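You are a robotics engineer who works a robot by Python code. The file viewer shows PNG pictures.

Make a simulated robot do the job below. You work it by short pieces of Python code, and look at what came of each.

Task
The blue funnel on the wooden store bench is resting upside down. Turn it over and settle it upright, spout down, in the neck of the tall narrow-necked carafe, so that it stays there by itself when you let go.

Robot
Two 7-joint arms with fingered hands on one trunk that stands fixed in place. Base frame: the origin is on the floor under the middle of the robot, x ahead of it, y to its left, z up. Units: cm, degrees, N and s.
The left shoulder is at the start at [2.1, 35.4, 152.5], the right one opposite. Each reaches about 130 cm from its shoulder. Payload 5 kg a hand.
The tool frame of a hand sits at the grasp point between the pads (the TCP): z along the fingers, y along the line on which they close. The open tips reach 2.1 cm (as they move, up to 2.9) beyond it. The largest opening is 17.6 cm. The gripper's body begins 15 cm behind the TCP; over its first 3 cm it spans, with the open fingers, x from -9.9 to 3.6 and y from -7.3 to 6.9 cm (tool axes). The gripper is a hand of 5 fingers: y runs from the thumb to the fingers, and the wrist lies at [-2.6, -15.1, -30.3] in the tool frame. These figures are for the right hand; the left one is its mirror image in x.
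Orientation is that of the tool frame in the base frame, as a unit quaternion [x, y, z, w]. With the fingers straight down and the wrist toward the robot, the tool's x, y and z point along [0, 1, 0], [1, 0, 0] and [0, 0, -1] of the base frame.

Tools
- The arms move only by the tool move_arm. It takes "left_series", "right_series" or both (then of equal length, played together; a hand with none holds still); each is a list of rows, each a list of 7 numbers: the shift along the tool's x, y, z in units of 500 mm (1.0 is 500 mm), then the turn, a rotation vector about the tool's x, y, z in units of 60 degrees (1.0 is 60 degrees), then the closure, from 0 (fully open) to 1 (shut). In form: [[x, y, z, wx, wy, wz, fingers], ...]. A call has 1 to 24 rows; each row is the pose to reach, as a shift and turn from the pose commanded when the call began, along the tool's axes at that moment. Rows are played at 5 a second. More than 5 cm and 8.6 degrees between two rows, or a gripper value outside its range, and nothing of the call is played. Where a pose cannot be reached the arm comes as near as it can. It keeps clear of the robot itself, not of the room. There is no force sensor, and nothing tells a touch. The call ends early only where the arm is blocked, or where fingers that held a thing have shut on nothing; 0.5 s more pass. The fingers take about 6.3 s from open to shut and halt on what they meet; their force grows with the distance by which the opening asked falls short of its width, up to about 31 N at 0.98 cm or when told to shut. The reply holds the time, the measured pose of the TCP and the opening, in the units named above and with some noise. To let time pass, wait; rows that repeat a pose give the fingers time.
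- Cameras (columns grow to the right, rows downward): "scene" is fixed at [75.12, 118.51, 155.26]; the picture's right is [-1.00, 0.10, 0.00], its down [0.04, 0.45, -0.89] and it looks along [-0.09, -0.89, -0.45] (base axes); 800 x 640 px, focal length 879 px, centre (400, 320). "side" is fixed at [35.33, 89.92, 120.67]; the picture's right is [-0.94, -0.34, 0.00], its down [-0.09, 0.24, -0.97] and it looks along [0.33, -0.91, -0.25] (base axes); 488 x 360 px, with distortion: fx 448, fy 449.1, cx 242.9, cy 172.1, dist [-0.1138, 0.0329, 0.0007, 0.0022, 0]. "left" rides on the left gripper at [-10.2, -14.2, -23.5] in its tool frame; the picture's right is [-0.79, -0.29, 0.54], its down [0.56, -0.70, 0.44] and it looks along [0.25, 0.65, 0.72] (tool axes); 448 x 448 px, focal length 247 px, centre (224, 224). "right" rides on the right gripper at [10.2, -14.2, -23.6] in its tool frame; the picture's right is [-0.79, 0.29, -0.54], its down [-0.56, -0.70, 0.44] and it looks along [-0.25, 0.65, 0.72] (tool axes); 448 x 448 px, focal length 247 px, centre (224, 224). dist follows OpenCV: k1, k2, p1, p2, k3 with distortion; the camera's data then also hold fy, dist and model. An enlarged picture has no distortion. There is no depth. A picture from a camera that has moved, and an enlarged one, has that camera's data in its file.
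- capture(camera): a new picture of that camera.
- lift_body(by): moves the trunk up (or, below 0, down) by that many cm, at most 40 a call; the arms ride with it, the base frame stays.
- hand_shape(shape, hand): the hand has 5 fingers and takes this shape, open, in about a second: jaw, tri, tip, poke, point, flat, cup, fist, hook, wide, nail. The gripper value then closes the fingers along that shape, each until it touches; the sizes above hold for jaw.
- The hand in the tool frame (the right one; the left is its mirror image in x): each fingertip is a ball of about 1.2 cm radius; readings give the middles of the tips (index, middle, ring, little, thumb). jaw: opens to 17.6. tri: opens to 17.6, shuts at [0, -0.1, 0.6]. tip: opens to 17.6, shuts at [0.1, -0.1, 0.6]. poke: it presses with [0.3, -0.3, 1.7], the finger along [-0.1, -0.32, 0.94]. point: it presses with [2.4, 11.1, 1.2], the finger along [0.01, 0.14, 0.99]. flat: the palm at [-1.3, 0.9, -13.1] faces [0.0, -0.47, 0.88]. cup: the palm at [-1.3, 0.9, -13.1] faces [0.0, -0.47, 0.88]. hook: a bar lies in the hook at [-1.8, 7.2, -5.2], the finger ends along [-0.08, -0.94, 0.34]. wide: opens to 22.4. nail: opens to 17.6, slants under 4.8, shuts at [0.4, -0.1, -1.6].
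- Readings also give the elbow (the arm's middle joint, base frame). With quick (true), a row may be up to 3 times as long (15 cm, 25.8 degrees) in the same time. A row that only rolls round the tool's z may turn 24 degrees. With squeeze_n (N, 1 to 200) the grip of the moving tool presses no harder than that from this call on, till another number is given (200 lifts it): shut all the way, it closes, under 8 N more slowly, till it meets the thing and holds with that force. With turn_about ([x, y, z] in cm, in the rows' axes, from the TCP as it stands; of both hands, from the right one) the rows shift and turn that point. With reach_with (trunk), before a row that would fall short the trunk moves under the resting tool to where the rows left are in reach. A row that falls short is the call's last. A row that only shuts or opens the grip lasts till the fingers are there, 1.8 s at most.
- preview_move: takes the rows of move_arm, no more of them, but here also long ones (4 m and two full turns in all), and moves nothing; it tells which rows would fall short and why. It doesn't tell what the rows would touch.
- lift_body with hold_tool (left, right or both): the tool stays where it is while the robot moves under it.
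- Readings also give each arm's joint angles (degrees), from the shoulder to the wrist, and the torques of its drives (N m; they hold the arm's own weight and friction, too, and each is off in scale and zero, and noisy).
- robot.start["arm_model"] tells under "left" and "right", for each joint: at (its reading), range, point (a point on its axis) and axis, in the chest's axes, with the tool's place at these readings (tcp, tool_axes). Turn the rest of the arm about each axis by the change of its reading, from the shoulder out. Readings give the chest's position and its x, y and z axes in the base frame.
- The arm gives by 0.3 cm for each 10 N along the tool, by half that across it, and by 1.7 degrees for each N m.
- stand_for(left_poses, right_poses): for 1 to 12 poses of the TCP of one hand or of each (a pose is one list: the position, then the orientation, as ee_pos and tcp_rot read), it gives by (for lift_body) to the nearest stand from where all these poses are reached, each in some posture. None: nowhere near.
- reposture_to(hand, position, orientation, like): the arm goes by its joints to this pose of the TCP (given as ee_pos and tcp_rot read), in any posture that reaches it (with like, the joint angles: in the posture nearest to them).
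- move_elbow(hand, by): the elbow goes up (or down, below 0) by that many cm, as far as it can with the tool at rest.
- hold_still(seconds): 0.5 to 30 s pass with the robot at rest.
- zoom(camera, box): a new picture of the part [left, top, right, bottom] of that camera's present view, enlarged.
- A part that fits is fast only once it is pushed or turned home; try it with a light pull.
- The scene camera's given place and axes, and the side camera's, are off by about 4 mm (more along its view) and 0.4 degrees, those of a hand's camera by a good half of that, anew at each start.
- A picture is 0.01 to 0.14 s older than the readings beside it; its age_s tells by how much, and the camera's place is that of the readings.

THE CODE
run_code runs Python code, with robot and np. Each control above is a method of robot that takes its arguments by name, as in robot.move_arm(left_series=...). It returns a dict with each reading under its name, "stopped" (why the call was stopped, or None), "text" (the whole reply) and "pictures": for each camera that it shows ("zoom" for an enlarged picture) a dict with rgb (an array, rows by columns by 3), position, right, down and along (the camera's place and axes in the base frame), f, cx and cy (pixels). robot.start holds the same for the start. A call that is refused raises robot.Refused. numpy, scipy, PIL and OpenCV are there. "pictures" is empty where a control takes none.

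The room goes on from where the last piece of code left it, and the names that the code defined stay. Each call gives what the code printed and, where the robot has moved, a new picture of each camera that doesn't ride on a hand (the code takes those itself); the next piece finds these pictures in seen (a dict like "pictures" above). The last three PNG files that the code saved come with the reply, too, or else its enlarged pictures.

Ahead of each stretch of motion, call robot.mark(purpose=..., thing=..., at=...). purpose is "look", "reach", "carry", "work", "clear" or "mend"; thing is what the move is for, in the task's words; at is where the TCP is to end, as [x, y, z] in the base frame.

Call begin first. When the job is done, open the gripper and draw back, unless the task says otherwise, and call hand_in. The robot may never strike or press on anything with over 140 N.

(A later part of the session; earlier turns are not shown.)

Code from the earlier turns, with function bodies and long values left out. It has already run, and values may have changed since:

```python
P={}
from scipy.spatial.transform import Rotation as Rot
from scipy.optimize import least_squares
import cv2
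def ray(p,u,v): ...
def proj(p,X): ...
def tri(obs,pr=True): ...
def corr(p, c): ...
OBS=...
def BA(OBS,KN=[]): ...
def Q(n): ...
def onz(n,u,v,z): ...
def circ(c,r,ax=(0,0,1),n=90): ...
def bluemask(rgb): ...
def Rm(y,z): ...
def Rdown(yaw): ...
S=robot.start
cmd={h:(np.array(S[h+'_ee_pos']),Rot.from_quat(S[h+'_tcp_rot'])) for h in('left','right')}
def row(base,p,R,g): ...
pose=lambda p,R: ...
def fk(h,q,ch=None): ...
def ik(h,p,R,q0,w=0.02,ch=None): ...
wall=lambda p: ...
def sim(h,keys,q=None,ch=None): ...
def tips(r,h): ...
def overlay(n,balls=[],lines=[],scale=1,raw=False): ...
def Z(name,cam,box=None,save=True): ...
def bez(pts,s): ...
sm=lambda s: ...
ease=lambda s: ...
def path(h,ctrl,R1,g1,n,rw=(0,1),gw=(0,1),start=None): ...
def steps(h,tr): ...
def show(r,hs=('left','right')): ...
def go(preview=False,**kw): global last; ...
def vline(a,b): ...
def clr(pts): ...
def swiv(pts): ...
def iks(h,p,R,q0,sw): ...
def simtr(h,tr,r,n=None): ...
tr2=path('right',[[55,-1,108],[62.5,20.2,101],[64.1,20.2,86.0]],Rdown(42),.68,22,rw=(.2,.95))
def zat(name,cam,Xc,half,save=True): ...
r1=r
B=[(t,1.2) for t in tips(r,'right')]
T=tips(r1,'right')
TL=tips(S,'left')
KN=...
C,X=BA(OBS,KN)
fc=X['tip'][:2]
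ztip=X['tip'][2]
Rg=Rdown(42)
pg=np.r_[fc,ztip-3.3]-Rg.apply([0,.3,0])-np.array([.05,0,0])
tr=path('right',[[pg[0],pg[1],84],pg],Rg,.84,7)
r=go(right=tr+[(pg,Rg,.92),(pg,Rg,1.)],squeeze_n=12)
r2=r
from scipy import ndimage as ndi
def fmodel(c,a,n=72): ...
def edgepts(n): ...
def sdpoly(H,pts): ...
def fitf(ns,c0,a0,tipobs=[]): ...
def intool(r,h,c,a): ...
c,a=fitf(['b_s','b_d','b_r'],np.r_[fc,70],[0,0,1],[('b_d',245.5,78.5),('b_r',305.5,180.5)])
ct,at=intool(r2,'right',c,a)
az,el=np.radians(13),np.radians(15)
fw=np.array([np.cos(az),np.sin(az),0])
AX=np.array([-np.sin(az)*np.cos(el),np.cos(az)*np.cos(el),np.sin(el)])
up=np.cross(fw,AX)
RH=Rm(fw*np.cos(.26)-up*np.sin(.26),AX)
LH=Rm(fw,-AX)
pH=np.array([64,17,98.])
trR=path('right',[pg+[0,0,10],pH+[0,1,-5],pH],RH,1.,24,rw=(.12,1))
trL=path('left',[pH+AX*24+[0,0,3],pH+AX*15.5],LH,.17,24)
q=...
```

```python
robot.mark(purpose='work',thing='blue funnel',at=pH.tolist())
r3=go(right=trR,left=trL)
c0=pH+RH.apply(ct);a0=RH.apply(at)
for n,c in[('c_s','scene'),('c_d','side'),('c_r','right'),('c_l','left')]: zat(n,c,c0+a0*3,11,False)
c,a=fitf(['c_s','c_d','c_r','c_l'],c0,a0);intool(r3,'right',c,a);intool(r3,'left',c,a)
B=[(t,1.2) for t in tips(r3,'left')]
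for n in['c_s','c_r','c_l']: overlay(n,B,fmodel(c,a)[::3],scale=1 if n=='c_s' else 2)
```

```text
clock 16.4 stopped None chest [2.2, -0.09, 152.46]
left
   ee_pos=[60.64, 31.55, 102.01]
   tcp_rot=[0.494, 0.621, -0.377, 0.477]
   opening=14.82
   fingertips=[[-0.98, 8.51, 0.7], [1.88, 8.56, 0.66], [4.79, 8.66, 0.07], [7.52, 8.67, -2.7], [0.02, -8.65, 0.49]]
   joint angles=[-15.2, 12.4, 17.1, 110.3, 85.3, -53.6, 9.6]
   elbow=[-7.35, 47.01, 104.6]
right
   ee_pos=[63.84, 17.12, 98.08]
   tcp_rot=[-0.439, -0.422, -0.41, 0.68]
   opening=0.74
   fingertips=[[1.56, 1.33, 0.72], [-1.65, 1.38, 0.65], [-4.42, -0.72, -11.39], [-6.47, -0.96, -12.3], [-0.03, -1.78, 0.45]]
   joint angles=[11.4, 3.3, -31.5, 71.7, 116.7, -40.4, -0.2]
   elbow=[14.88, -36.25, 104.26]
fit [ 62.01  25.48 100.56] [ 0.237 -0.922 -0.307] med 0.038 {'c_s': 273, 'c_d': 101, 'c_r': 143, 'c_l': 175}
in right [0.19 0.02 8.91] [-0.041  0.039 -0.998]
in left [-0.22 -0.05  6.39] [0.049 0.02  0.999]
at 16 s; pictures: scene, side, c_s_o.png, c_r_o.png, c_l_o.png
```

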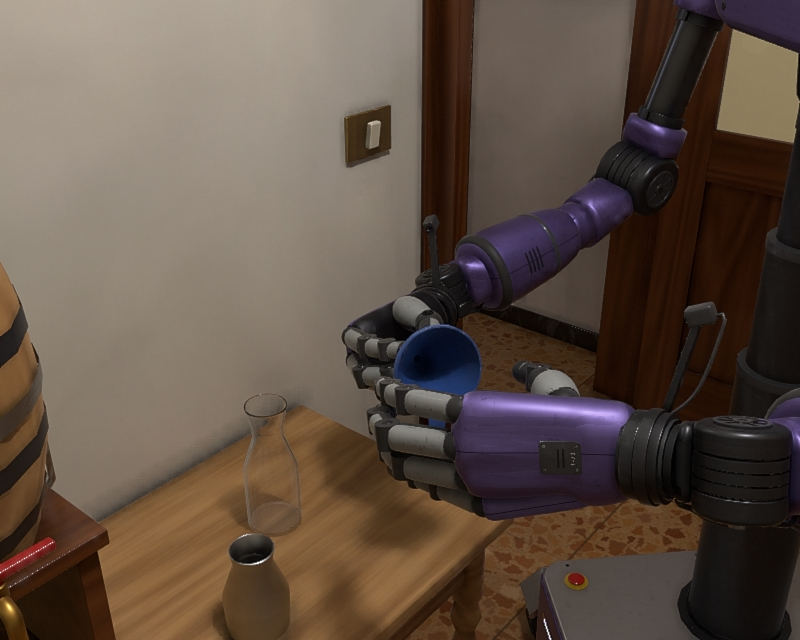

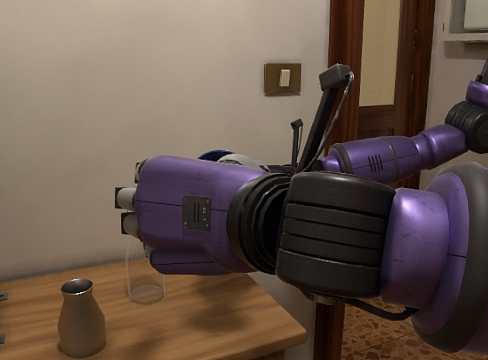

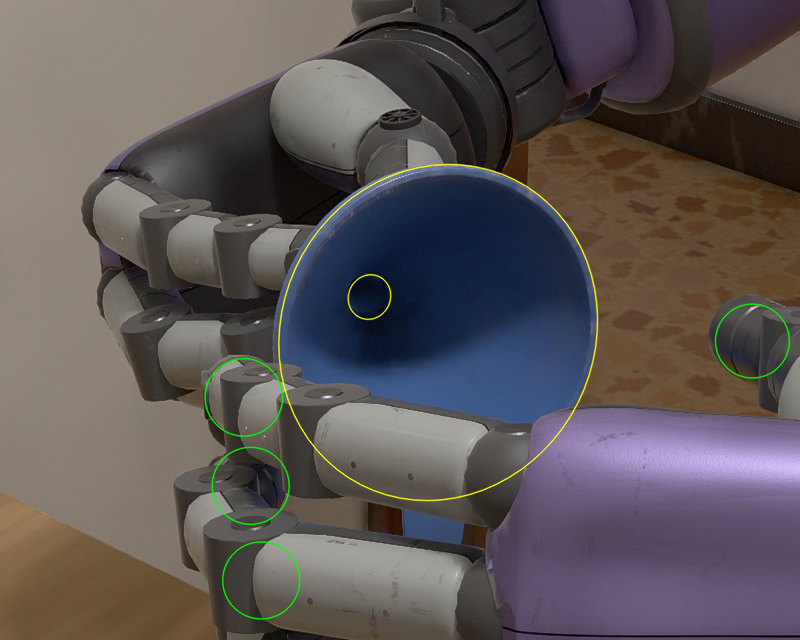

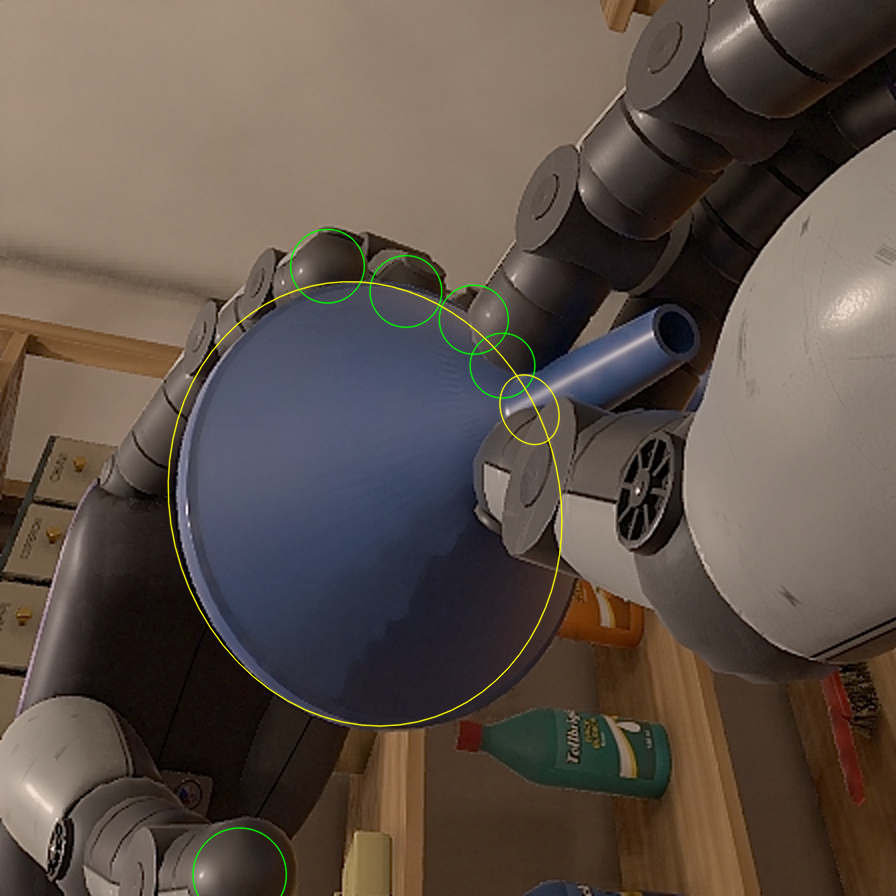

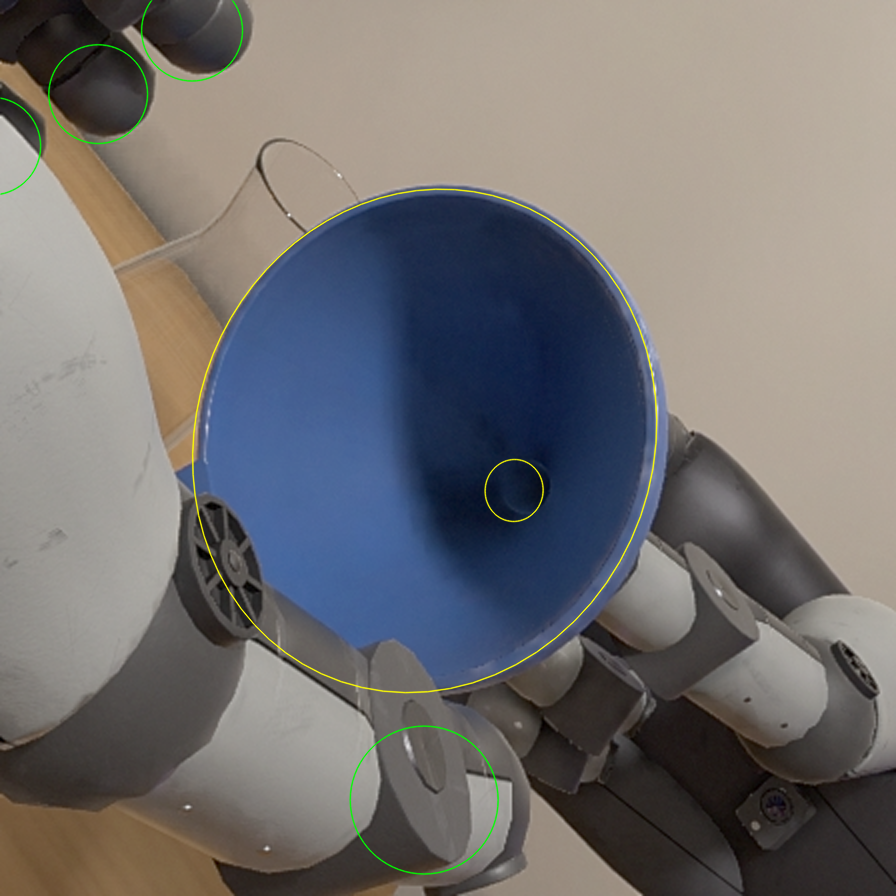

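```python
c,a=fitf(['c_s','c_r','c_l'],c,a,[('c_r',338,165)]);intool(r3,'right',c,a);cl,al=intool(r3,'left',c,a)
# target of the left hand relative to what it was last told
pl0=cmd['left'][0]
cw=pl0+LH.apply(cl);aw=LH.apply(0.7*al+0.3*np.array([0,0,1]))
LG=Rm(fw,aw);pl=cw-LG.apply([.3,.03,.2]);print(pl)
robot.mark(purpose='reach',thing='blue funnel',at=pl.tolist())
g=1-10.3/17.6
tr=path('left',[pl],LG,.25,8,gw=(.3,1))
r4=go(left=tr+[(pl,LG,g)],squeeze_n=10)
for n,cc in[('d_s','scene'),('d_r','right'),('d_l','left')]: zat(n,cc,c+a*2,11,False)
c,a=fitf(['d_s','d_r','d_l'],c,a);intool(r4,'right',c,a);intool(r4,'left',c,a)
B=[(t,1.2) for t in tips(r4,'left')]
for n in['d_s','d_r','d_l']: overlay(n,[],[],scale=1 if n=='d_s' else 2)
```

```text
fit [ 62.04  25.51 100.66] [ 0.229 -0.925 -0.304] med 0.043 {'c_s': 273, 'c_r': 143, 'c_l': 175}
in right [0.28 0.03 8.96] [-0.04   0.03  -0.999]
in left [-0.31 -0.01  6.33] [0.046 0.012 0.999]
[ 61.95889932  25.63963285 101.01617379]
clock 19.6 stopped None chest [2.21, -0.11, 152.48]
left
   ee_pos=[61.97, 25.63, 101.12]
   tcp_rot=[0.499, 0.628, -0.368, 0.47]
   opening=10.29
   fingertips=[[-1.14, 6.26, 0.75], [1.84, 6.4, 0.67], [4.83, 5.96, -0.03], [7.38, 6.16, -2.13], [0.0, -6.59, 0.5]]
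   joint angles=[-14.9, 12.7, 9.6, 111.7, 79.2, -46.8, 12.9]
   elbow=[-6.83, 46.74, 104.76]
fit [ 62.19  25.26 100.6 ] [ 0.224 -0.921 -0.318] med 0.033 {'d_s': 114, 'd_r': 136, 'd_l': 169}
in right [0.31 0.11 8.69] [-0.056  0.03  -0.998]
in left [0.38 0.12 0.54] [0.033 0.003 0.999]
at 20 s; pictures: scene, side, d_s_o.png, d_r_o.png, d_l_o.png
```

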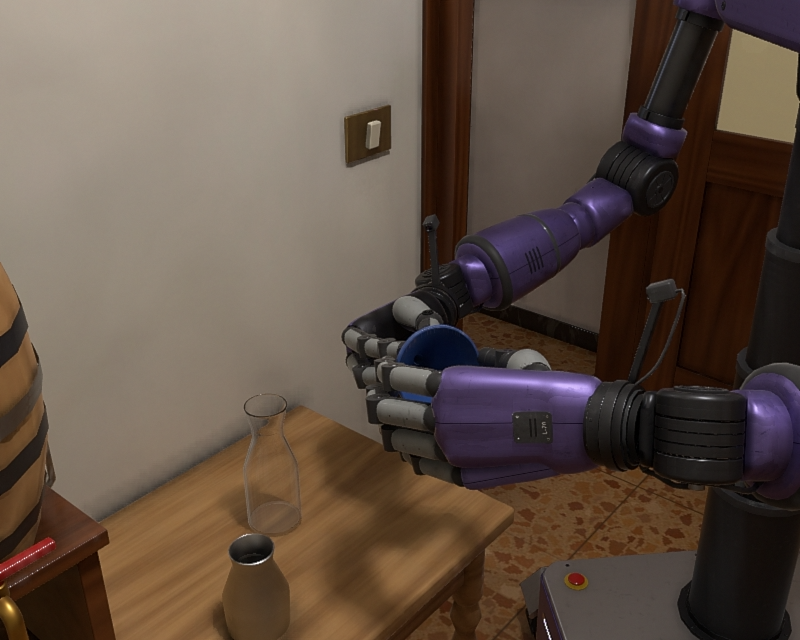

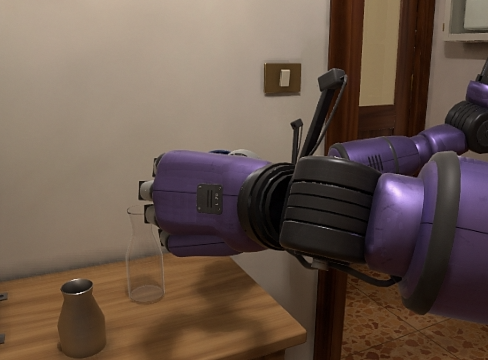

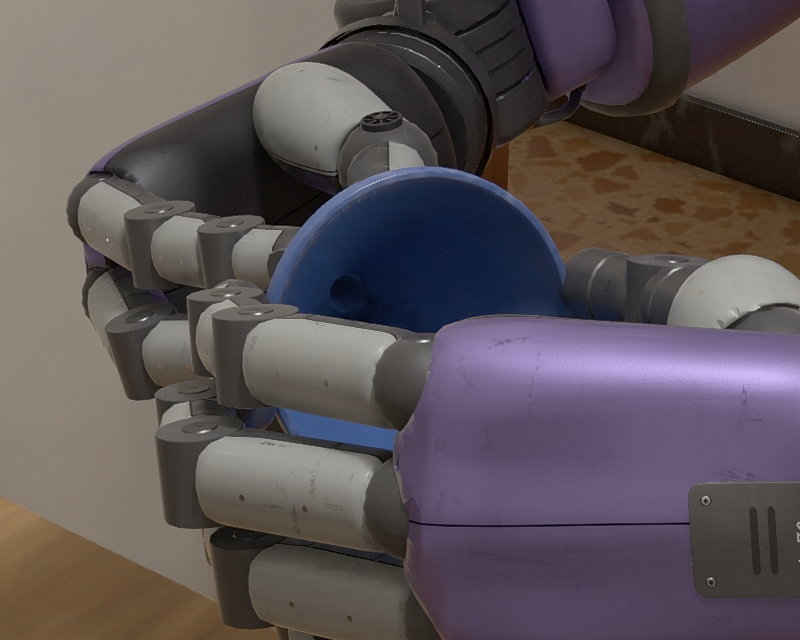

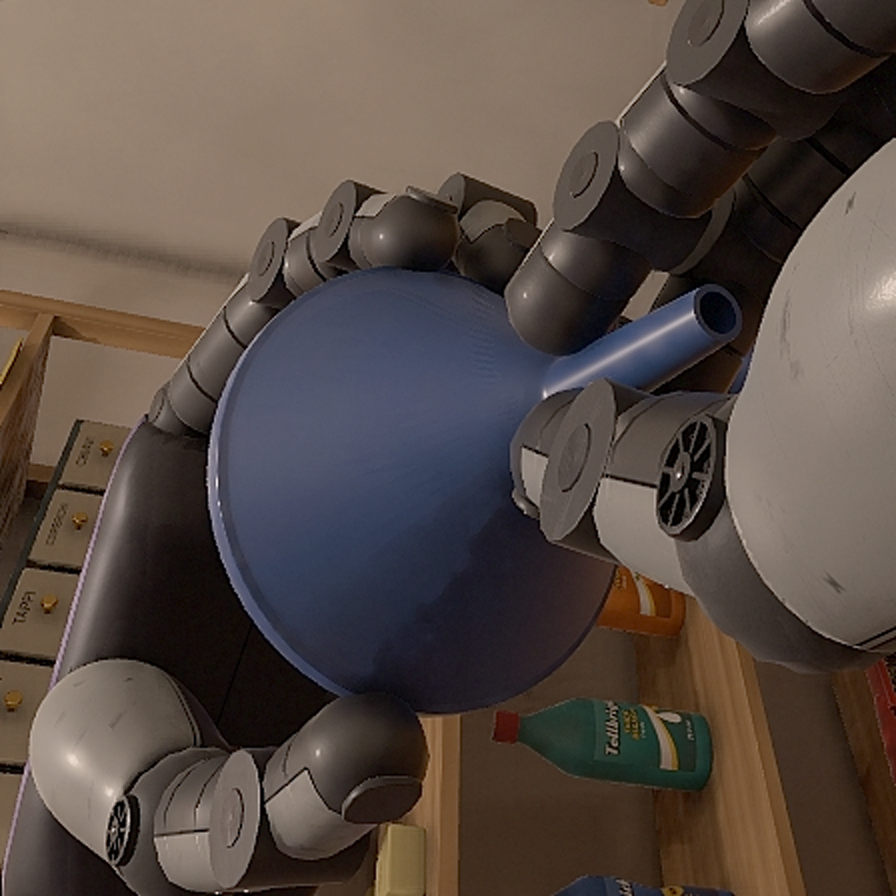

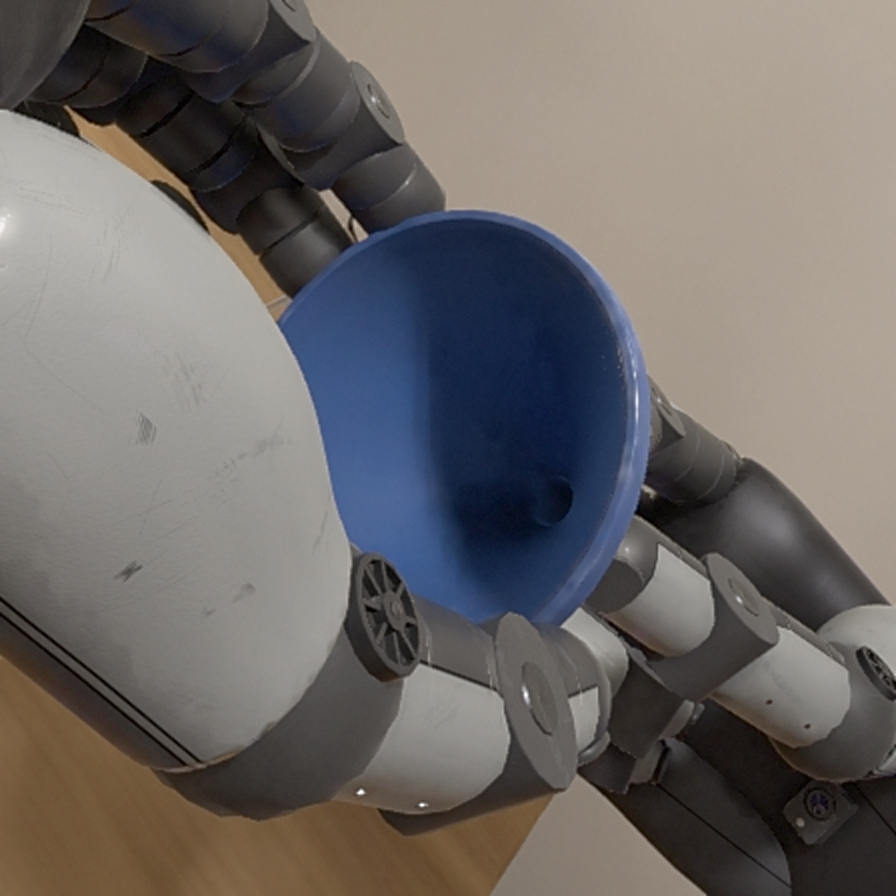

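```python
def tray(n,u,v):
    p=P[n];return np.round([(u-p['cx'])/p['f'],(v-p['cy'])/p['f']],4)
print(tray('b_r',305.5,180.5),tray('c_r',338,165),tray('d_r',358.3,156))
rr=robot.capture(camera='left');print(rr['text'])
T=tips(r4,'left')
zat('e1','right',T[0],3.5,False);zat('e2','right',T[4],3.5,False);zat('e3','left',(T[0]+T[1])/2,4,False)
for n in['e1','e2','e3']: overlay(n,[(t,1.2) for t in T],fmodel(c,a)[:2],scale=2)
print(r3['left_joint torques'],r4['left_joint torques'],r3['right_joint torques'],r4['right_joint torques'],r4['right_fingertips'],r4['right_opening'],r4['right_ee_pos'],sep='\n')
```

```text
[0.059  0.1716] [0.0607 0.1693] [0.0599 0.1704]
taken
[26.44, 19.16, 6.46, 20.88, 7.32, 2.74, -0.66]
[26.45, 13.63, 6.01, 22.69, 6.12, 3.73, -0.47]
[42.47, -18.56, 11.54, 41.29, 4.4, -2.99, -1.37]
[41.87, -18.62, 11.59, 41.26, 4.45, -3.08, -1.22]
[[1.64, 1.39, 0.69], [-1.65, 1.38, 0.65], [-4.42, -0.72, -11.39], [-6.47, -0.96, -12.3], [-0.03, -1.78, 0.45]]
0.74
[63.85, 17.11, 98.08]
at 20 s; pictures: e1_o.png, e2_o.png, e3_o.png
```

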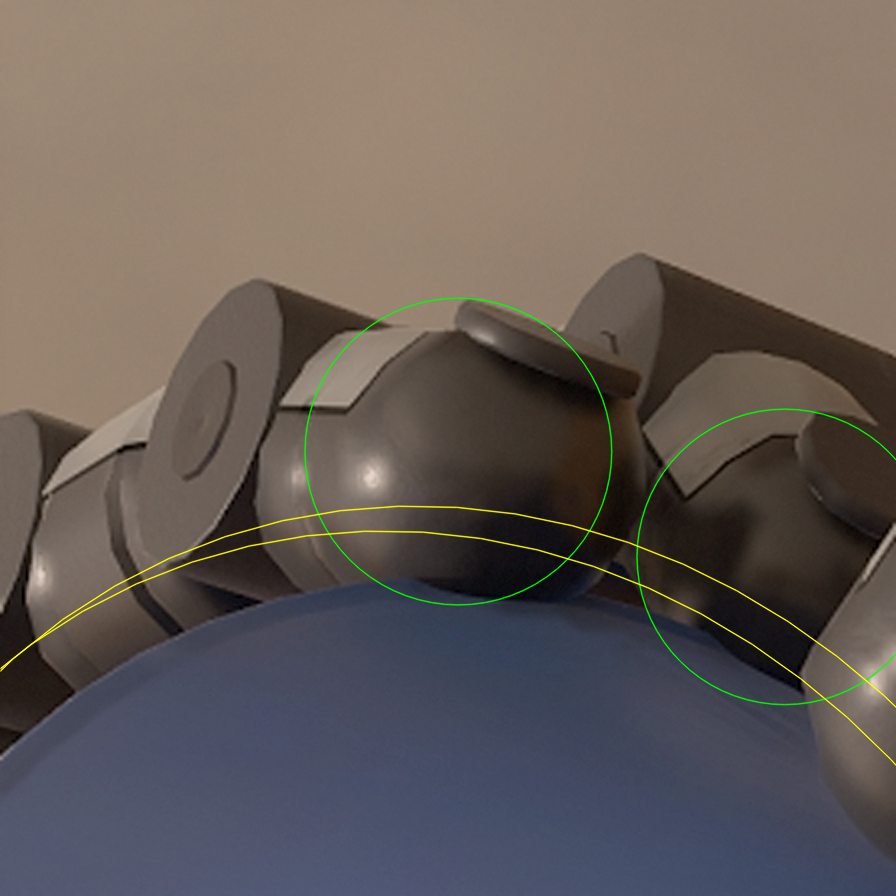

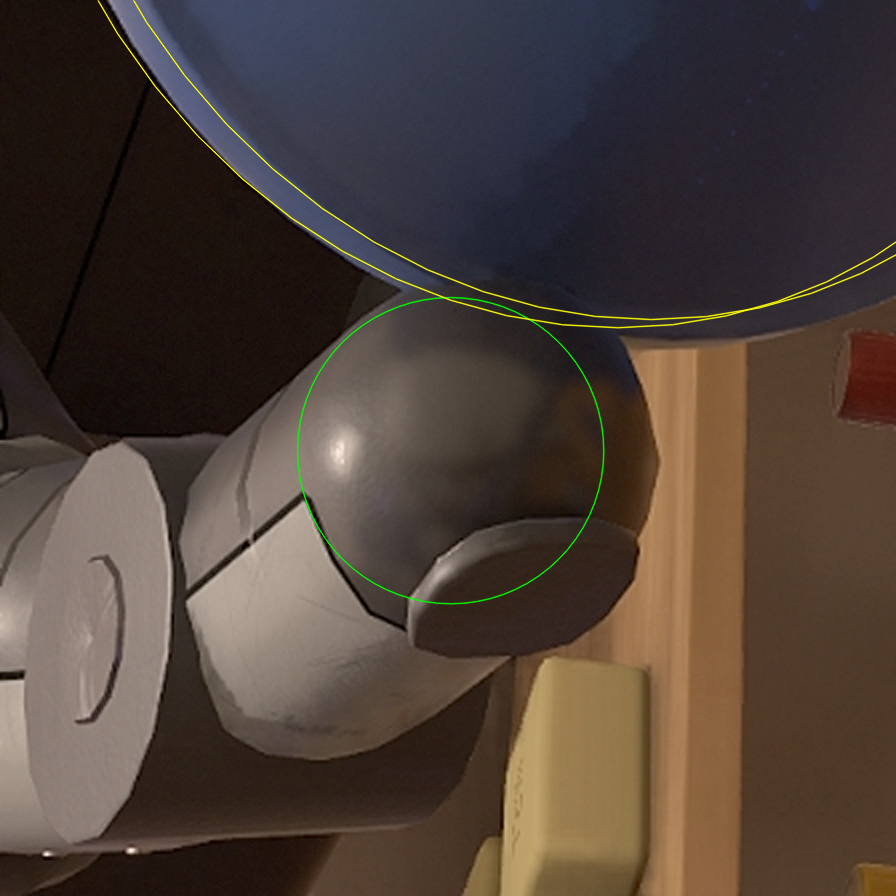

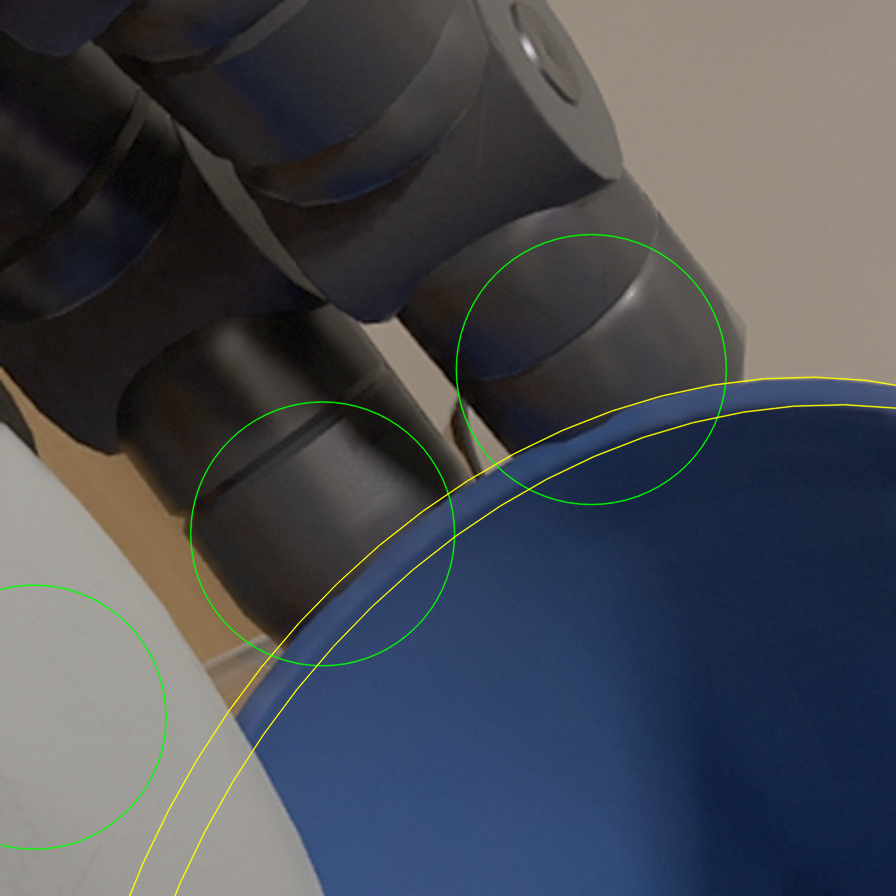

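```python
g=1-9.3/17.6
r5=go(left=[(pl,LG,g)],squeeze_n=10)
show(r5,['right']);print(r5['right_joint torques'])
for n,cc in[('f_r','right'),('f_l','left')]: zat(n,cc,c+a*2,11,False);overlay(n,[],[],scale=2)
```

```text
clock 20.3 stopped None chest [2.21, -0.11, 152.48]
left
   ee_pos=[61.96, 25.64, 101.12]
   tcp_rot=[0.499, 0.628, -0.368, 0.47]
   opening=10.14
   fingertips=[[-1.12, 6.22, 0.65], [1.79, 6.31, 0.73], [4.75, 5.78, -0.07], [7.38, 6.14, -2.14], [-0.02, -6.53, 0.58]]
   joint angles=[-14.9, 12.7, 9.6, 111.7, 79.3, -46.8, 12.9]
   elbow=[-7.16, 46.97, 104.71]
clock 20.3 stopped None chest [2.21, -0.11, 152.48]
right
   ee_pos=[63.86, 17.09, 98.08]
   tcp_rot=[-0.439, -0.422, -0.41, 0.68]
   opening=0.68
   fingertips=[[1.47, 1.43, 0.67], [-1.65, 1.38, 0.65], [-4.42, -0.72, -11.39], [-6.47, -0.96, -12.3], [-0.03, -1.78, 0.45]]
   joint angles=[11.4, 3.3, -31.5, 71.6, 116.8, -40.4, -0.3]
   elbow=[14.88, -36.25, 104.26]
[41.02, -17.94, 10.3, 39.0, 4.59, -3.18, -1.17]
at 20 s; pictures: scene, side, f_r_o.png, f_l_o.png
```

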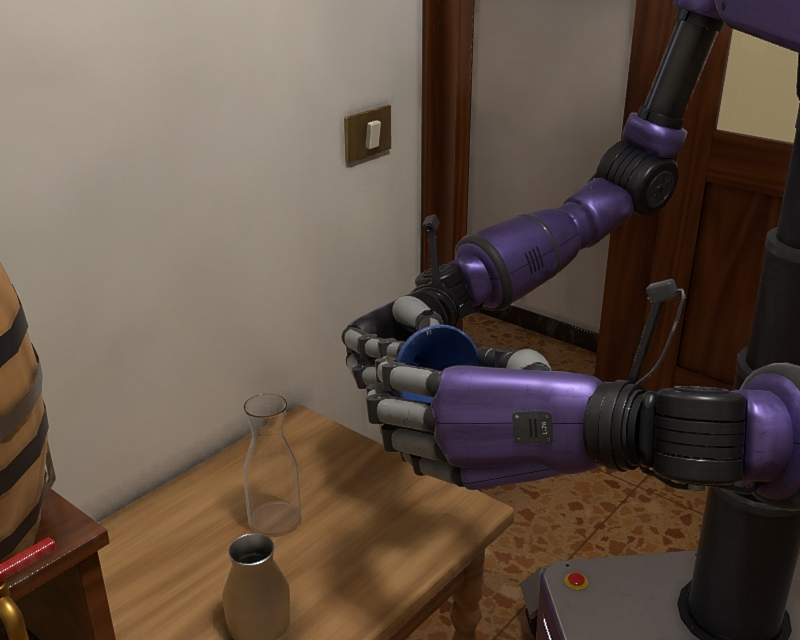

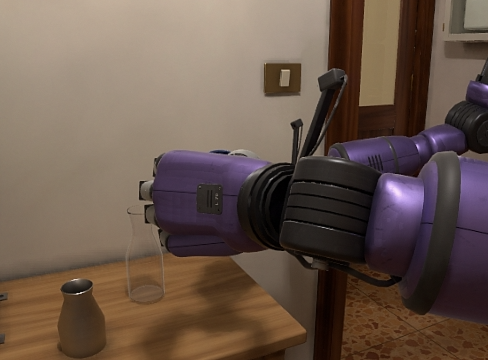

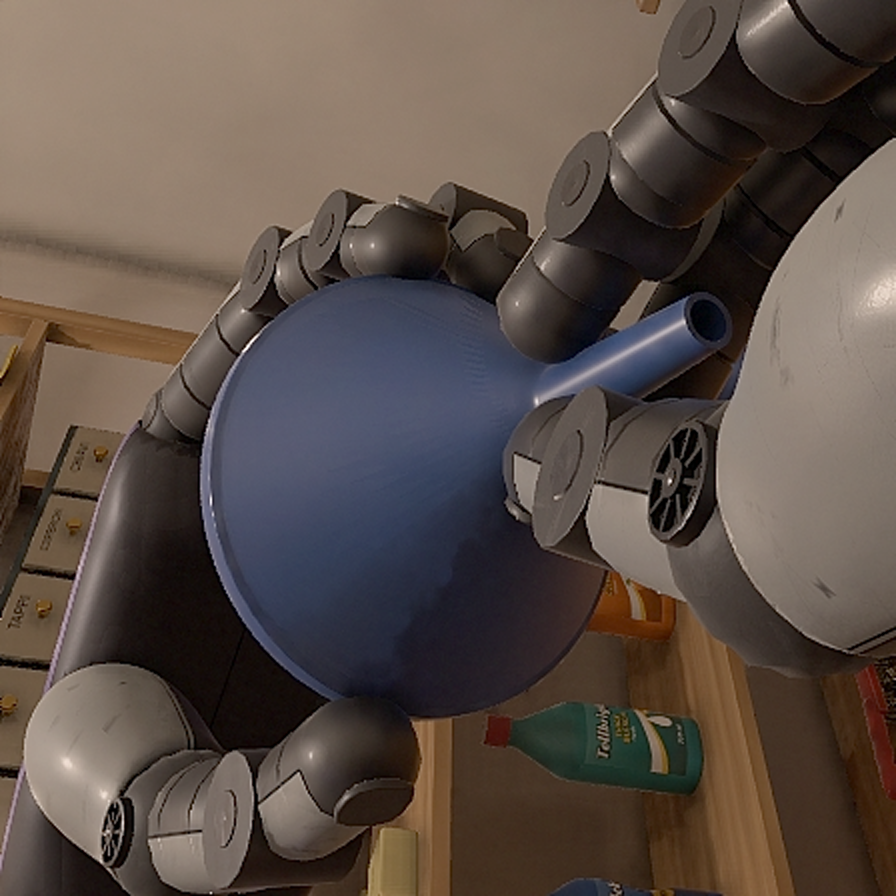

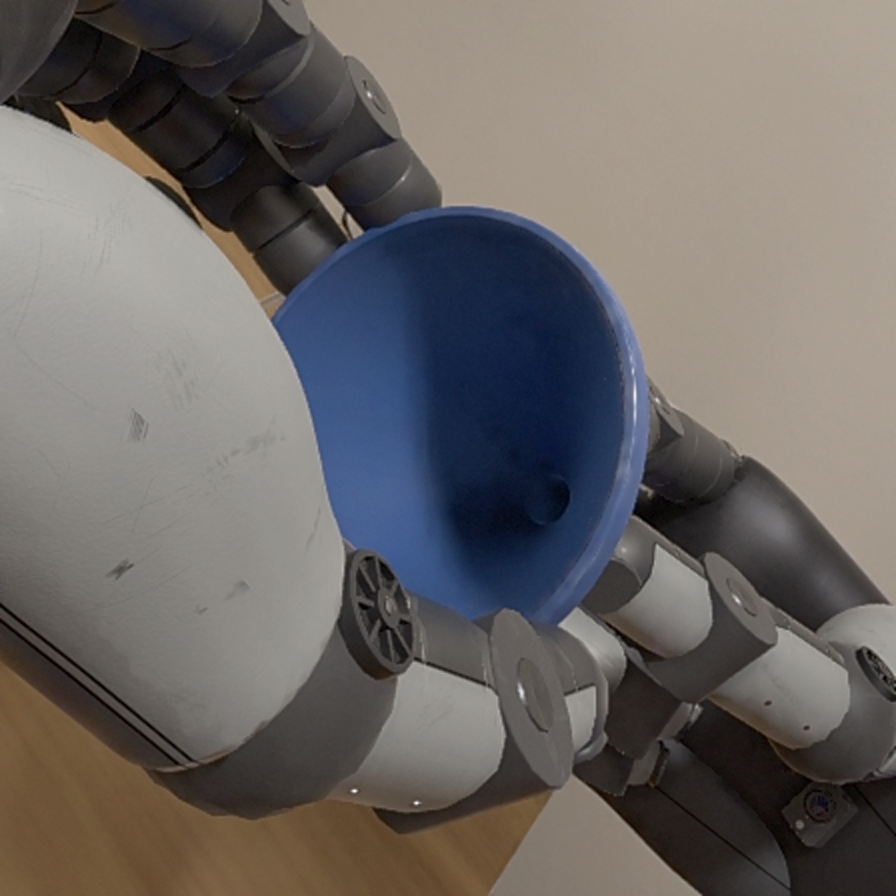

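```python
pR=np.array([60,4.5,95.])
robot.mark(purpose='clear',thing='blue funnel',at=pR.tolist())
trR=[(pH,RH,.9),(pH,RH,.8)]+path('right',[pH-AX*8,pR],RH,.55,11,gw=(0,.75),start=(pH,RH,.8))
simtr('right',trR,r5)
t=go(True,right=trR)
assert 'every row is in reach' in t
r6=go(right=trR,left=[(pl,LG,1.)]*len(trR),squeeze_n=10)
for n,cc in[('g_s','scene'),('g_r','right'),('g_l','left')]: zat(n,cc,c+a*4,11,False)
c,a=fitf(['g_s','g_r','g_l'],c,a);cl,al=intool(r6,'left',c,a)
for n in['g_s','g_r','g_l']: overlay(n,[],[fmodel(c,a)[i] for i in(0,3,4)],scale=1 if n=='g_s' else 2)
```

```text
start 21.3 swivel -13.0
minq [21.2 21.2 20.7 19.8 18.8 17.7 16.6 15.6 14.7 13.9 13.4 13.  12.7] [ 10. -44. 104.] [  5.  12. -27.  77. 121. -47.  -1.]
swivel [21.3 21.3 20.8 20.  19.1 18.1 17.1 16.1 15.2 14.4 13.8 13.4 13.1] [  8. -40. 103.] [  3.   7. -19.  77. 112. -52.   2.]
{'right': (np.float64(1.62), np.float64(0.0))}
every row is in reach
right fingertips at the last pose, as now bent (base frame): [[61.5, 5.4, 96.2], [60.6, 5.8, 93.3], [60.4, -5.5, 88.1], [59.7, -6.0, 85.9], [58.3, 4.5, 95.5]]
clock 24.3 stopped None chest [2.07, -0.04, 152.4]
left
   ee_pos=[61.95, 25.62, 101.13]
   tcp_rot=[0.499, 0.628, -0.368, 0.47]
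   opening=10.24
   fingertips=[[-0.98, 6.28, 0.69], [1.9, 6.4, 0.75], [4.75, 5.78, -0.07], [7.38, 6.14, -2.14], [0.01, -6.57, 0.46]]
   joint angles=[-14.9, 12.7, 9.6, 111.8, 79.2, -46.8, 13.0]
   elbow=[-7.04, 46.78, 104.61]
right
   ee_pos=[59.67, 4.5, 94.93]
   tcp_rot=[-0.439, -0.421, -0.41, 0.68]
   opening=7.83
   fingertips=[[1.56, 5.14, 0.71], [-1.51, 5.21, 0.74], [-4.37, -1.23, -9.68], [-6.39, -1.41, -10.73], [-0.04, -5.29, 0.54]]
   joint angles=[5.0, 12.0, -26.7, 76.9, 121.7, -47.2, -2.4]
   elbow=[9.45, -44.26, 103.71]
fit [ 62.11  25.23 100.61] [ 0.216 -0.921 -0.323] med 0.08 {'g_s': 138, 'g_r': 190, 'g_l': 160}
in left [0.38 0.06 0.55] [ 0.038 -0.005  0.999]
at 24 s; pictures: scene, side, g_s_o.png, g_r_o.png, g_l_o.png
```

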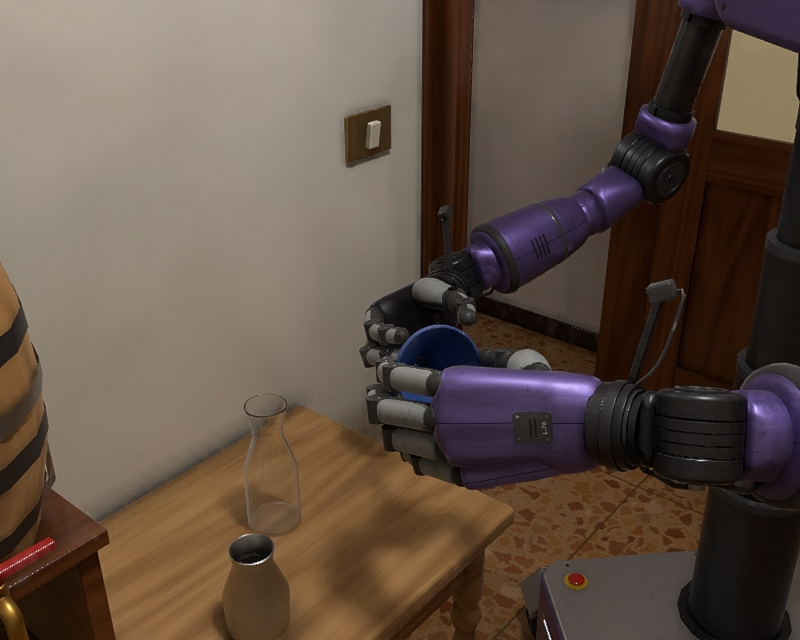

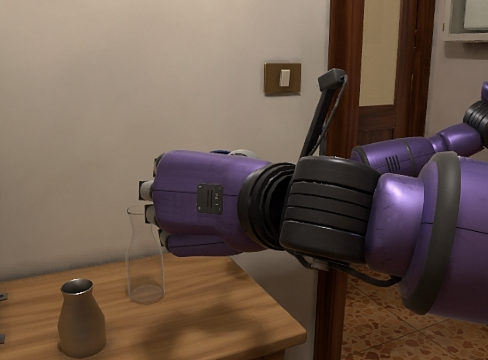

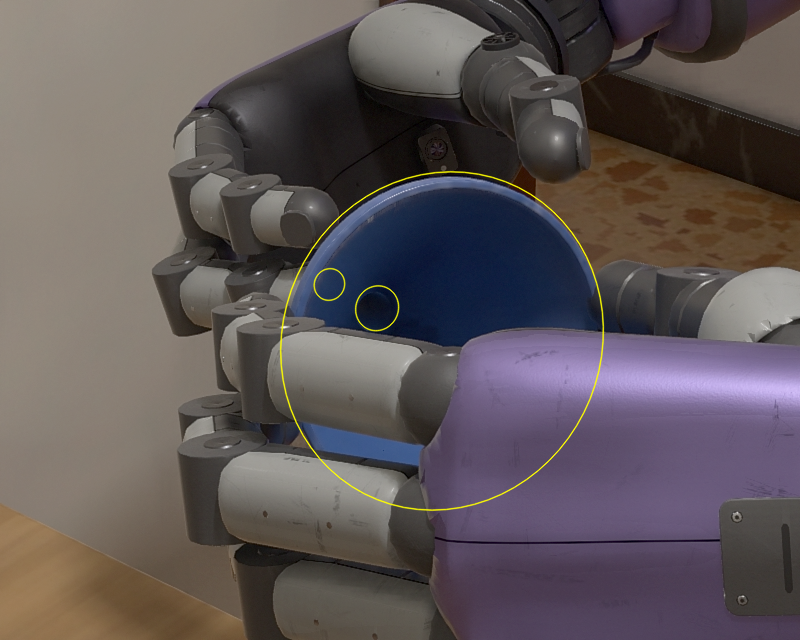

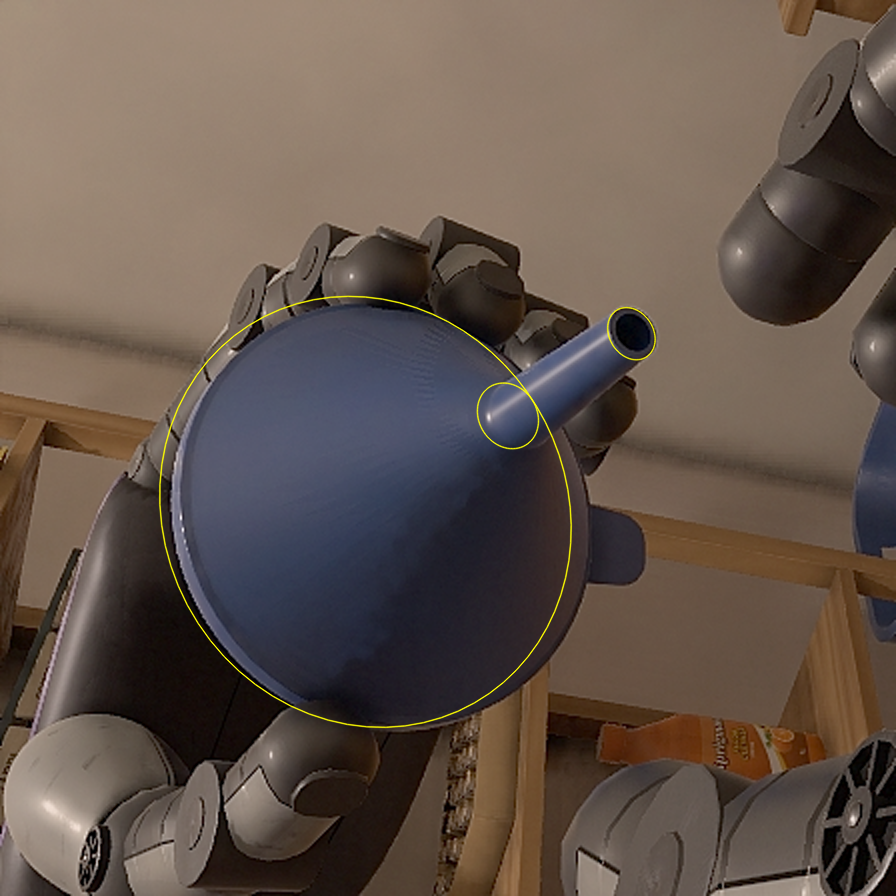

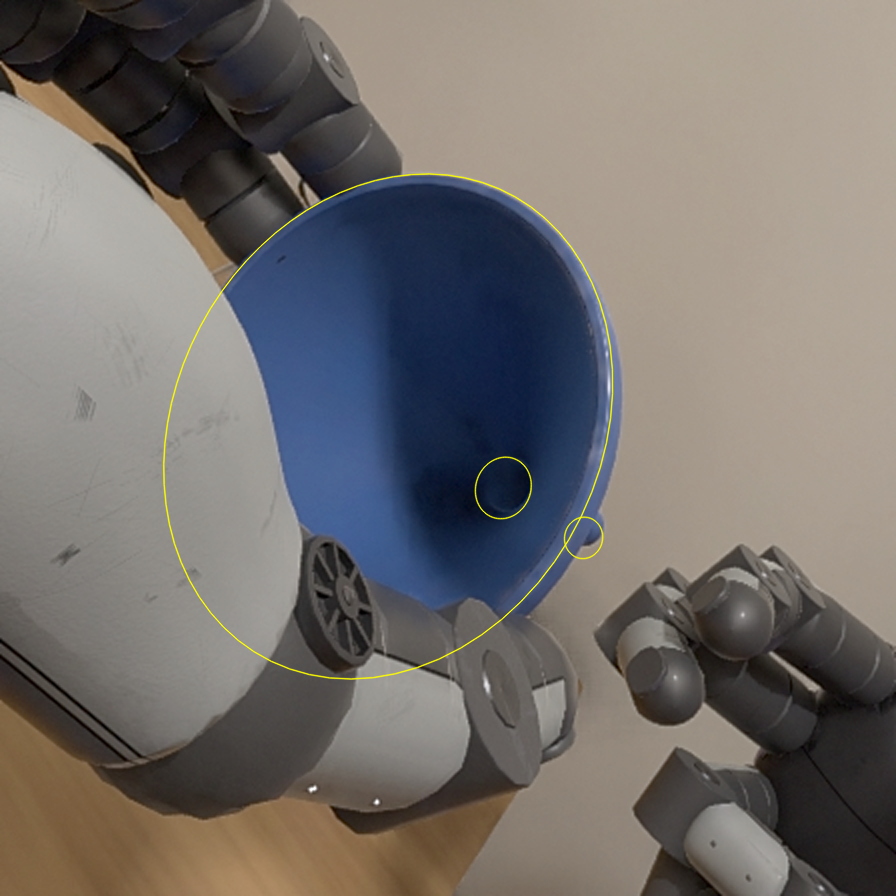

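```python
cl=np.array([.4,.03,.35]);al=np.array([.035,.003,1.]);al/=np.linalg.norm(al)
rim=X['rim']
Rf=Rdown(-10)*Rot.align_vectors([[0,0,1]],[al])[0]
pa=rim+[0,0,2.5+12.5]-Rf.apply(cl);print(pa,Rf.apply(al))
trL=path('left',[[69,23,108],pa+[-3,1,4],pa],Rf,1.,24,rw=(0,.92))
print([np.round(t[0]+t[1].apply(cl+12.5*al),1).tolist() for t in trL])
simtr('left',trL,r6)
t=go(True,left=trL)
assert 'every row is in reach' in t
robot.mark(purpose='carry',thing='blue funnel',at=[float(pa[0]),float(pa[1]),94.9])
r7=go(left=trL)
c=pa+Rf.apply(cl);a=Rf.apply(al)
for n,cc in[('i_s','scene'),('i_d','side'),('i_l','left')]: zat(n,cc,c+a*9,12,False)
c,a=fitf(['i_s','i_d','i_l'],c,a);intool(r7,'left',c,a);print('tip',c+12.5*a,'rim',rim)
for n in['i_s','i_d','i_l']: overlay(n,[],[fmodel(c,a)[i] for i in(0,3,4)]+[circ(rim,2.95)],scale=1 if n=='i_s' else 2)
```

```text
[ 84.31380432  13.96162862 105.27192338] [-7.77374725e-19  6.24553586e-19 -1.00000000e+00]
[[65.1, 13.9, 96.6], [65.6, 13.8, 96.7], [66.1, 13.7, 96.7], [66.7, 13.6, 96.8], [67.5, 13.5, 96.9], [68.4, 13.4, 96.9], [69.4, 13.2, 96.9], [70.5, 13.1, 96.8], [71.7, 13.0, 96.7], [72.9, 12.9, 96.5], [74.2, 12.8, 96.3], [75.5, 12.8, 96.1], [76.7, 12.8, 95.8], [77.9, 12.9, 95.6], [79.1, 13.0, 95.2], [80.1, 13.2, 94.9], [81.1, 13.4, 94.6], [81.9, 13.6, 94.2], [82.6, 13.9, 93.9], [83.2, 14.1, 93.5], [83.6, 14.3, 93.2], [84.0, 14.5, 92.9], [84.2, 14.4, 92.6], [84.4, 14.3, 92.4]]
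start 90.8 swivel 22.0
minq [90.8 90.8 90.8 90.8 90.6 89.6 88.3 86.9 85.3 83.5 81.6 79.6 77.6 75.6
 73.6 71.7 70.  68.4 67.  65.7 64.7 64.  63.9 63.9] [ 35.  45. 116.] [ 39.  13. -33.  95.  19. -86.  26.]
swivel [90.8 90.8 90.8 90.8 90.6 89.6 88.3 86.9 85.3 83.5 81.6 79.6 77.6 75.6
 73.6 71.7 70.  68.4 67.  65.7 64.7 64.  63.9 63.9] [ 34.  41. 114.] [ 36.   8. -27.  95.  14. -88.  20.]
{'left': (np.float64(1.71), np.float64(4.46))}
every row is in reach
left fingertips at the last pose, as now bent (base frame): [[90.3, 11.8, 104.7], [90.9, 14.7, 104.6], [90.8, 17.7, 105.2], [91.6, 20.2, 107.2], [77.8, 15.1, 104.9]]
clock 29.4 stopped None chest [2.25, -0.04, 152.45]
left
   ee_pos=[84.17, 13.95, 105.25]
   tcp_rot=[0.767, 0.642, -0.013, 0.011]
   opening=10.22
   fingertips=[[-0.98, 6.28, 0.69], [1.9, 6.4, 0.75], [4.75, 5.78, -0.07], [7.38, 6.14, -2.14], [0.01, -6.57, 0.46]]
   joint angles=[39.0, 14.0, -33.8, 96.3, 18.8, -85.6, 27.0]
   elbow=[35.17, 45.55, 115.74]
fit [ 84.48  14.39 104.95] [ 0.001 -0.044 -0.999] med 0.058 {'i_s': 109, 'i_d': 252, 'i_l': 199}
in left [0.49 0.23 0.28] [-0.009  0.009  1.   ]
tip [84.49639267 13.83208357 92.46453588] rim [84.40958496 14.3382291  89.90805782]
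at 29 s; pictures: scene, side, i_s_o.png, i_d_o.png, i_l_o.png
```

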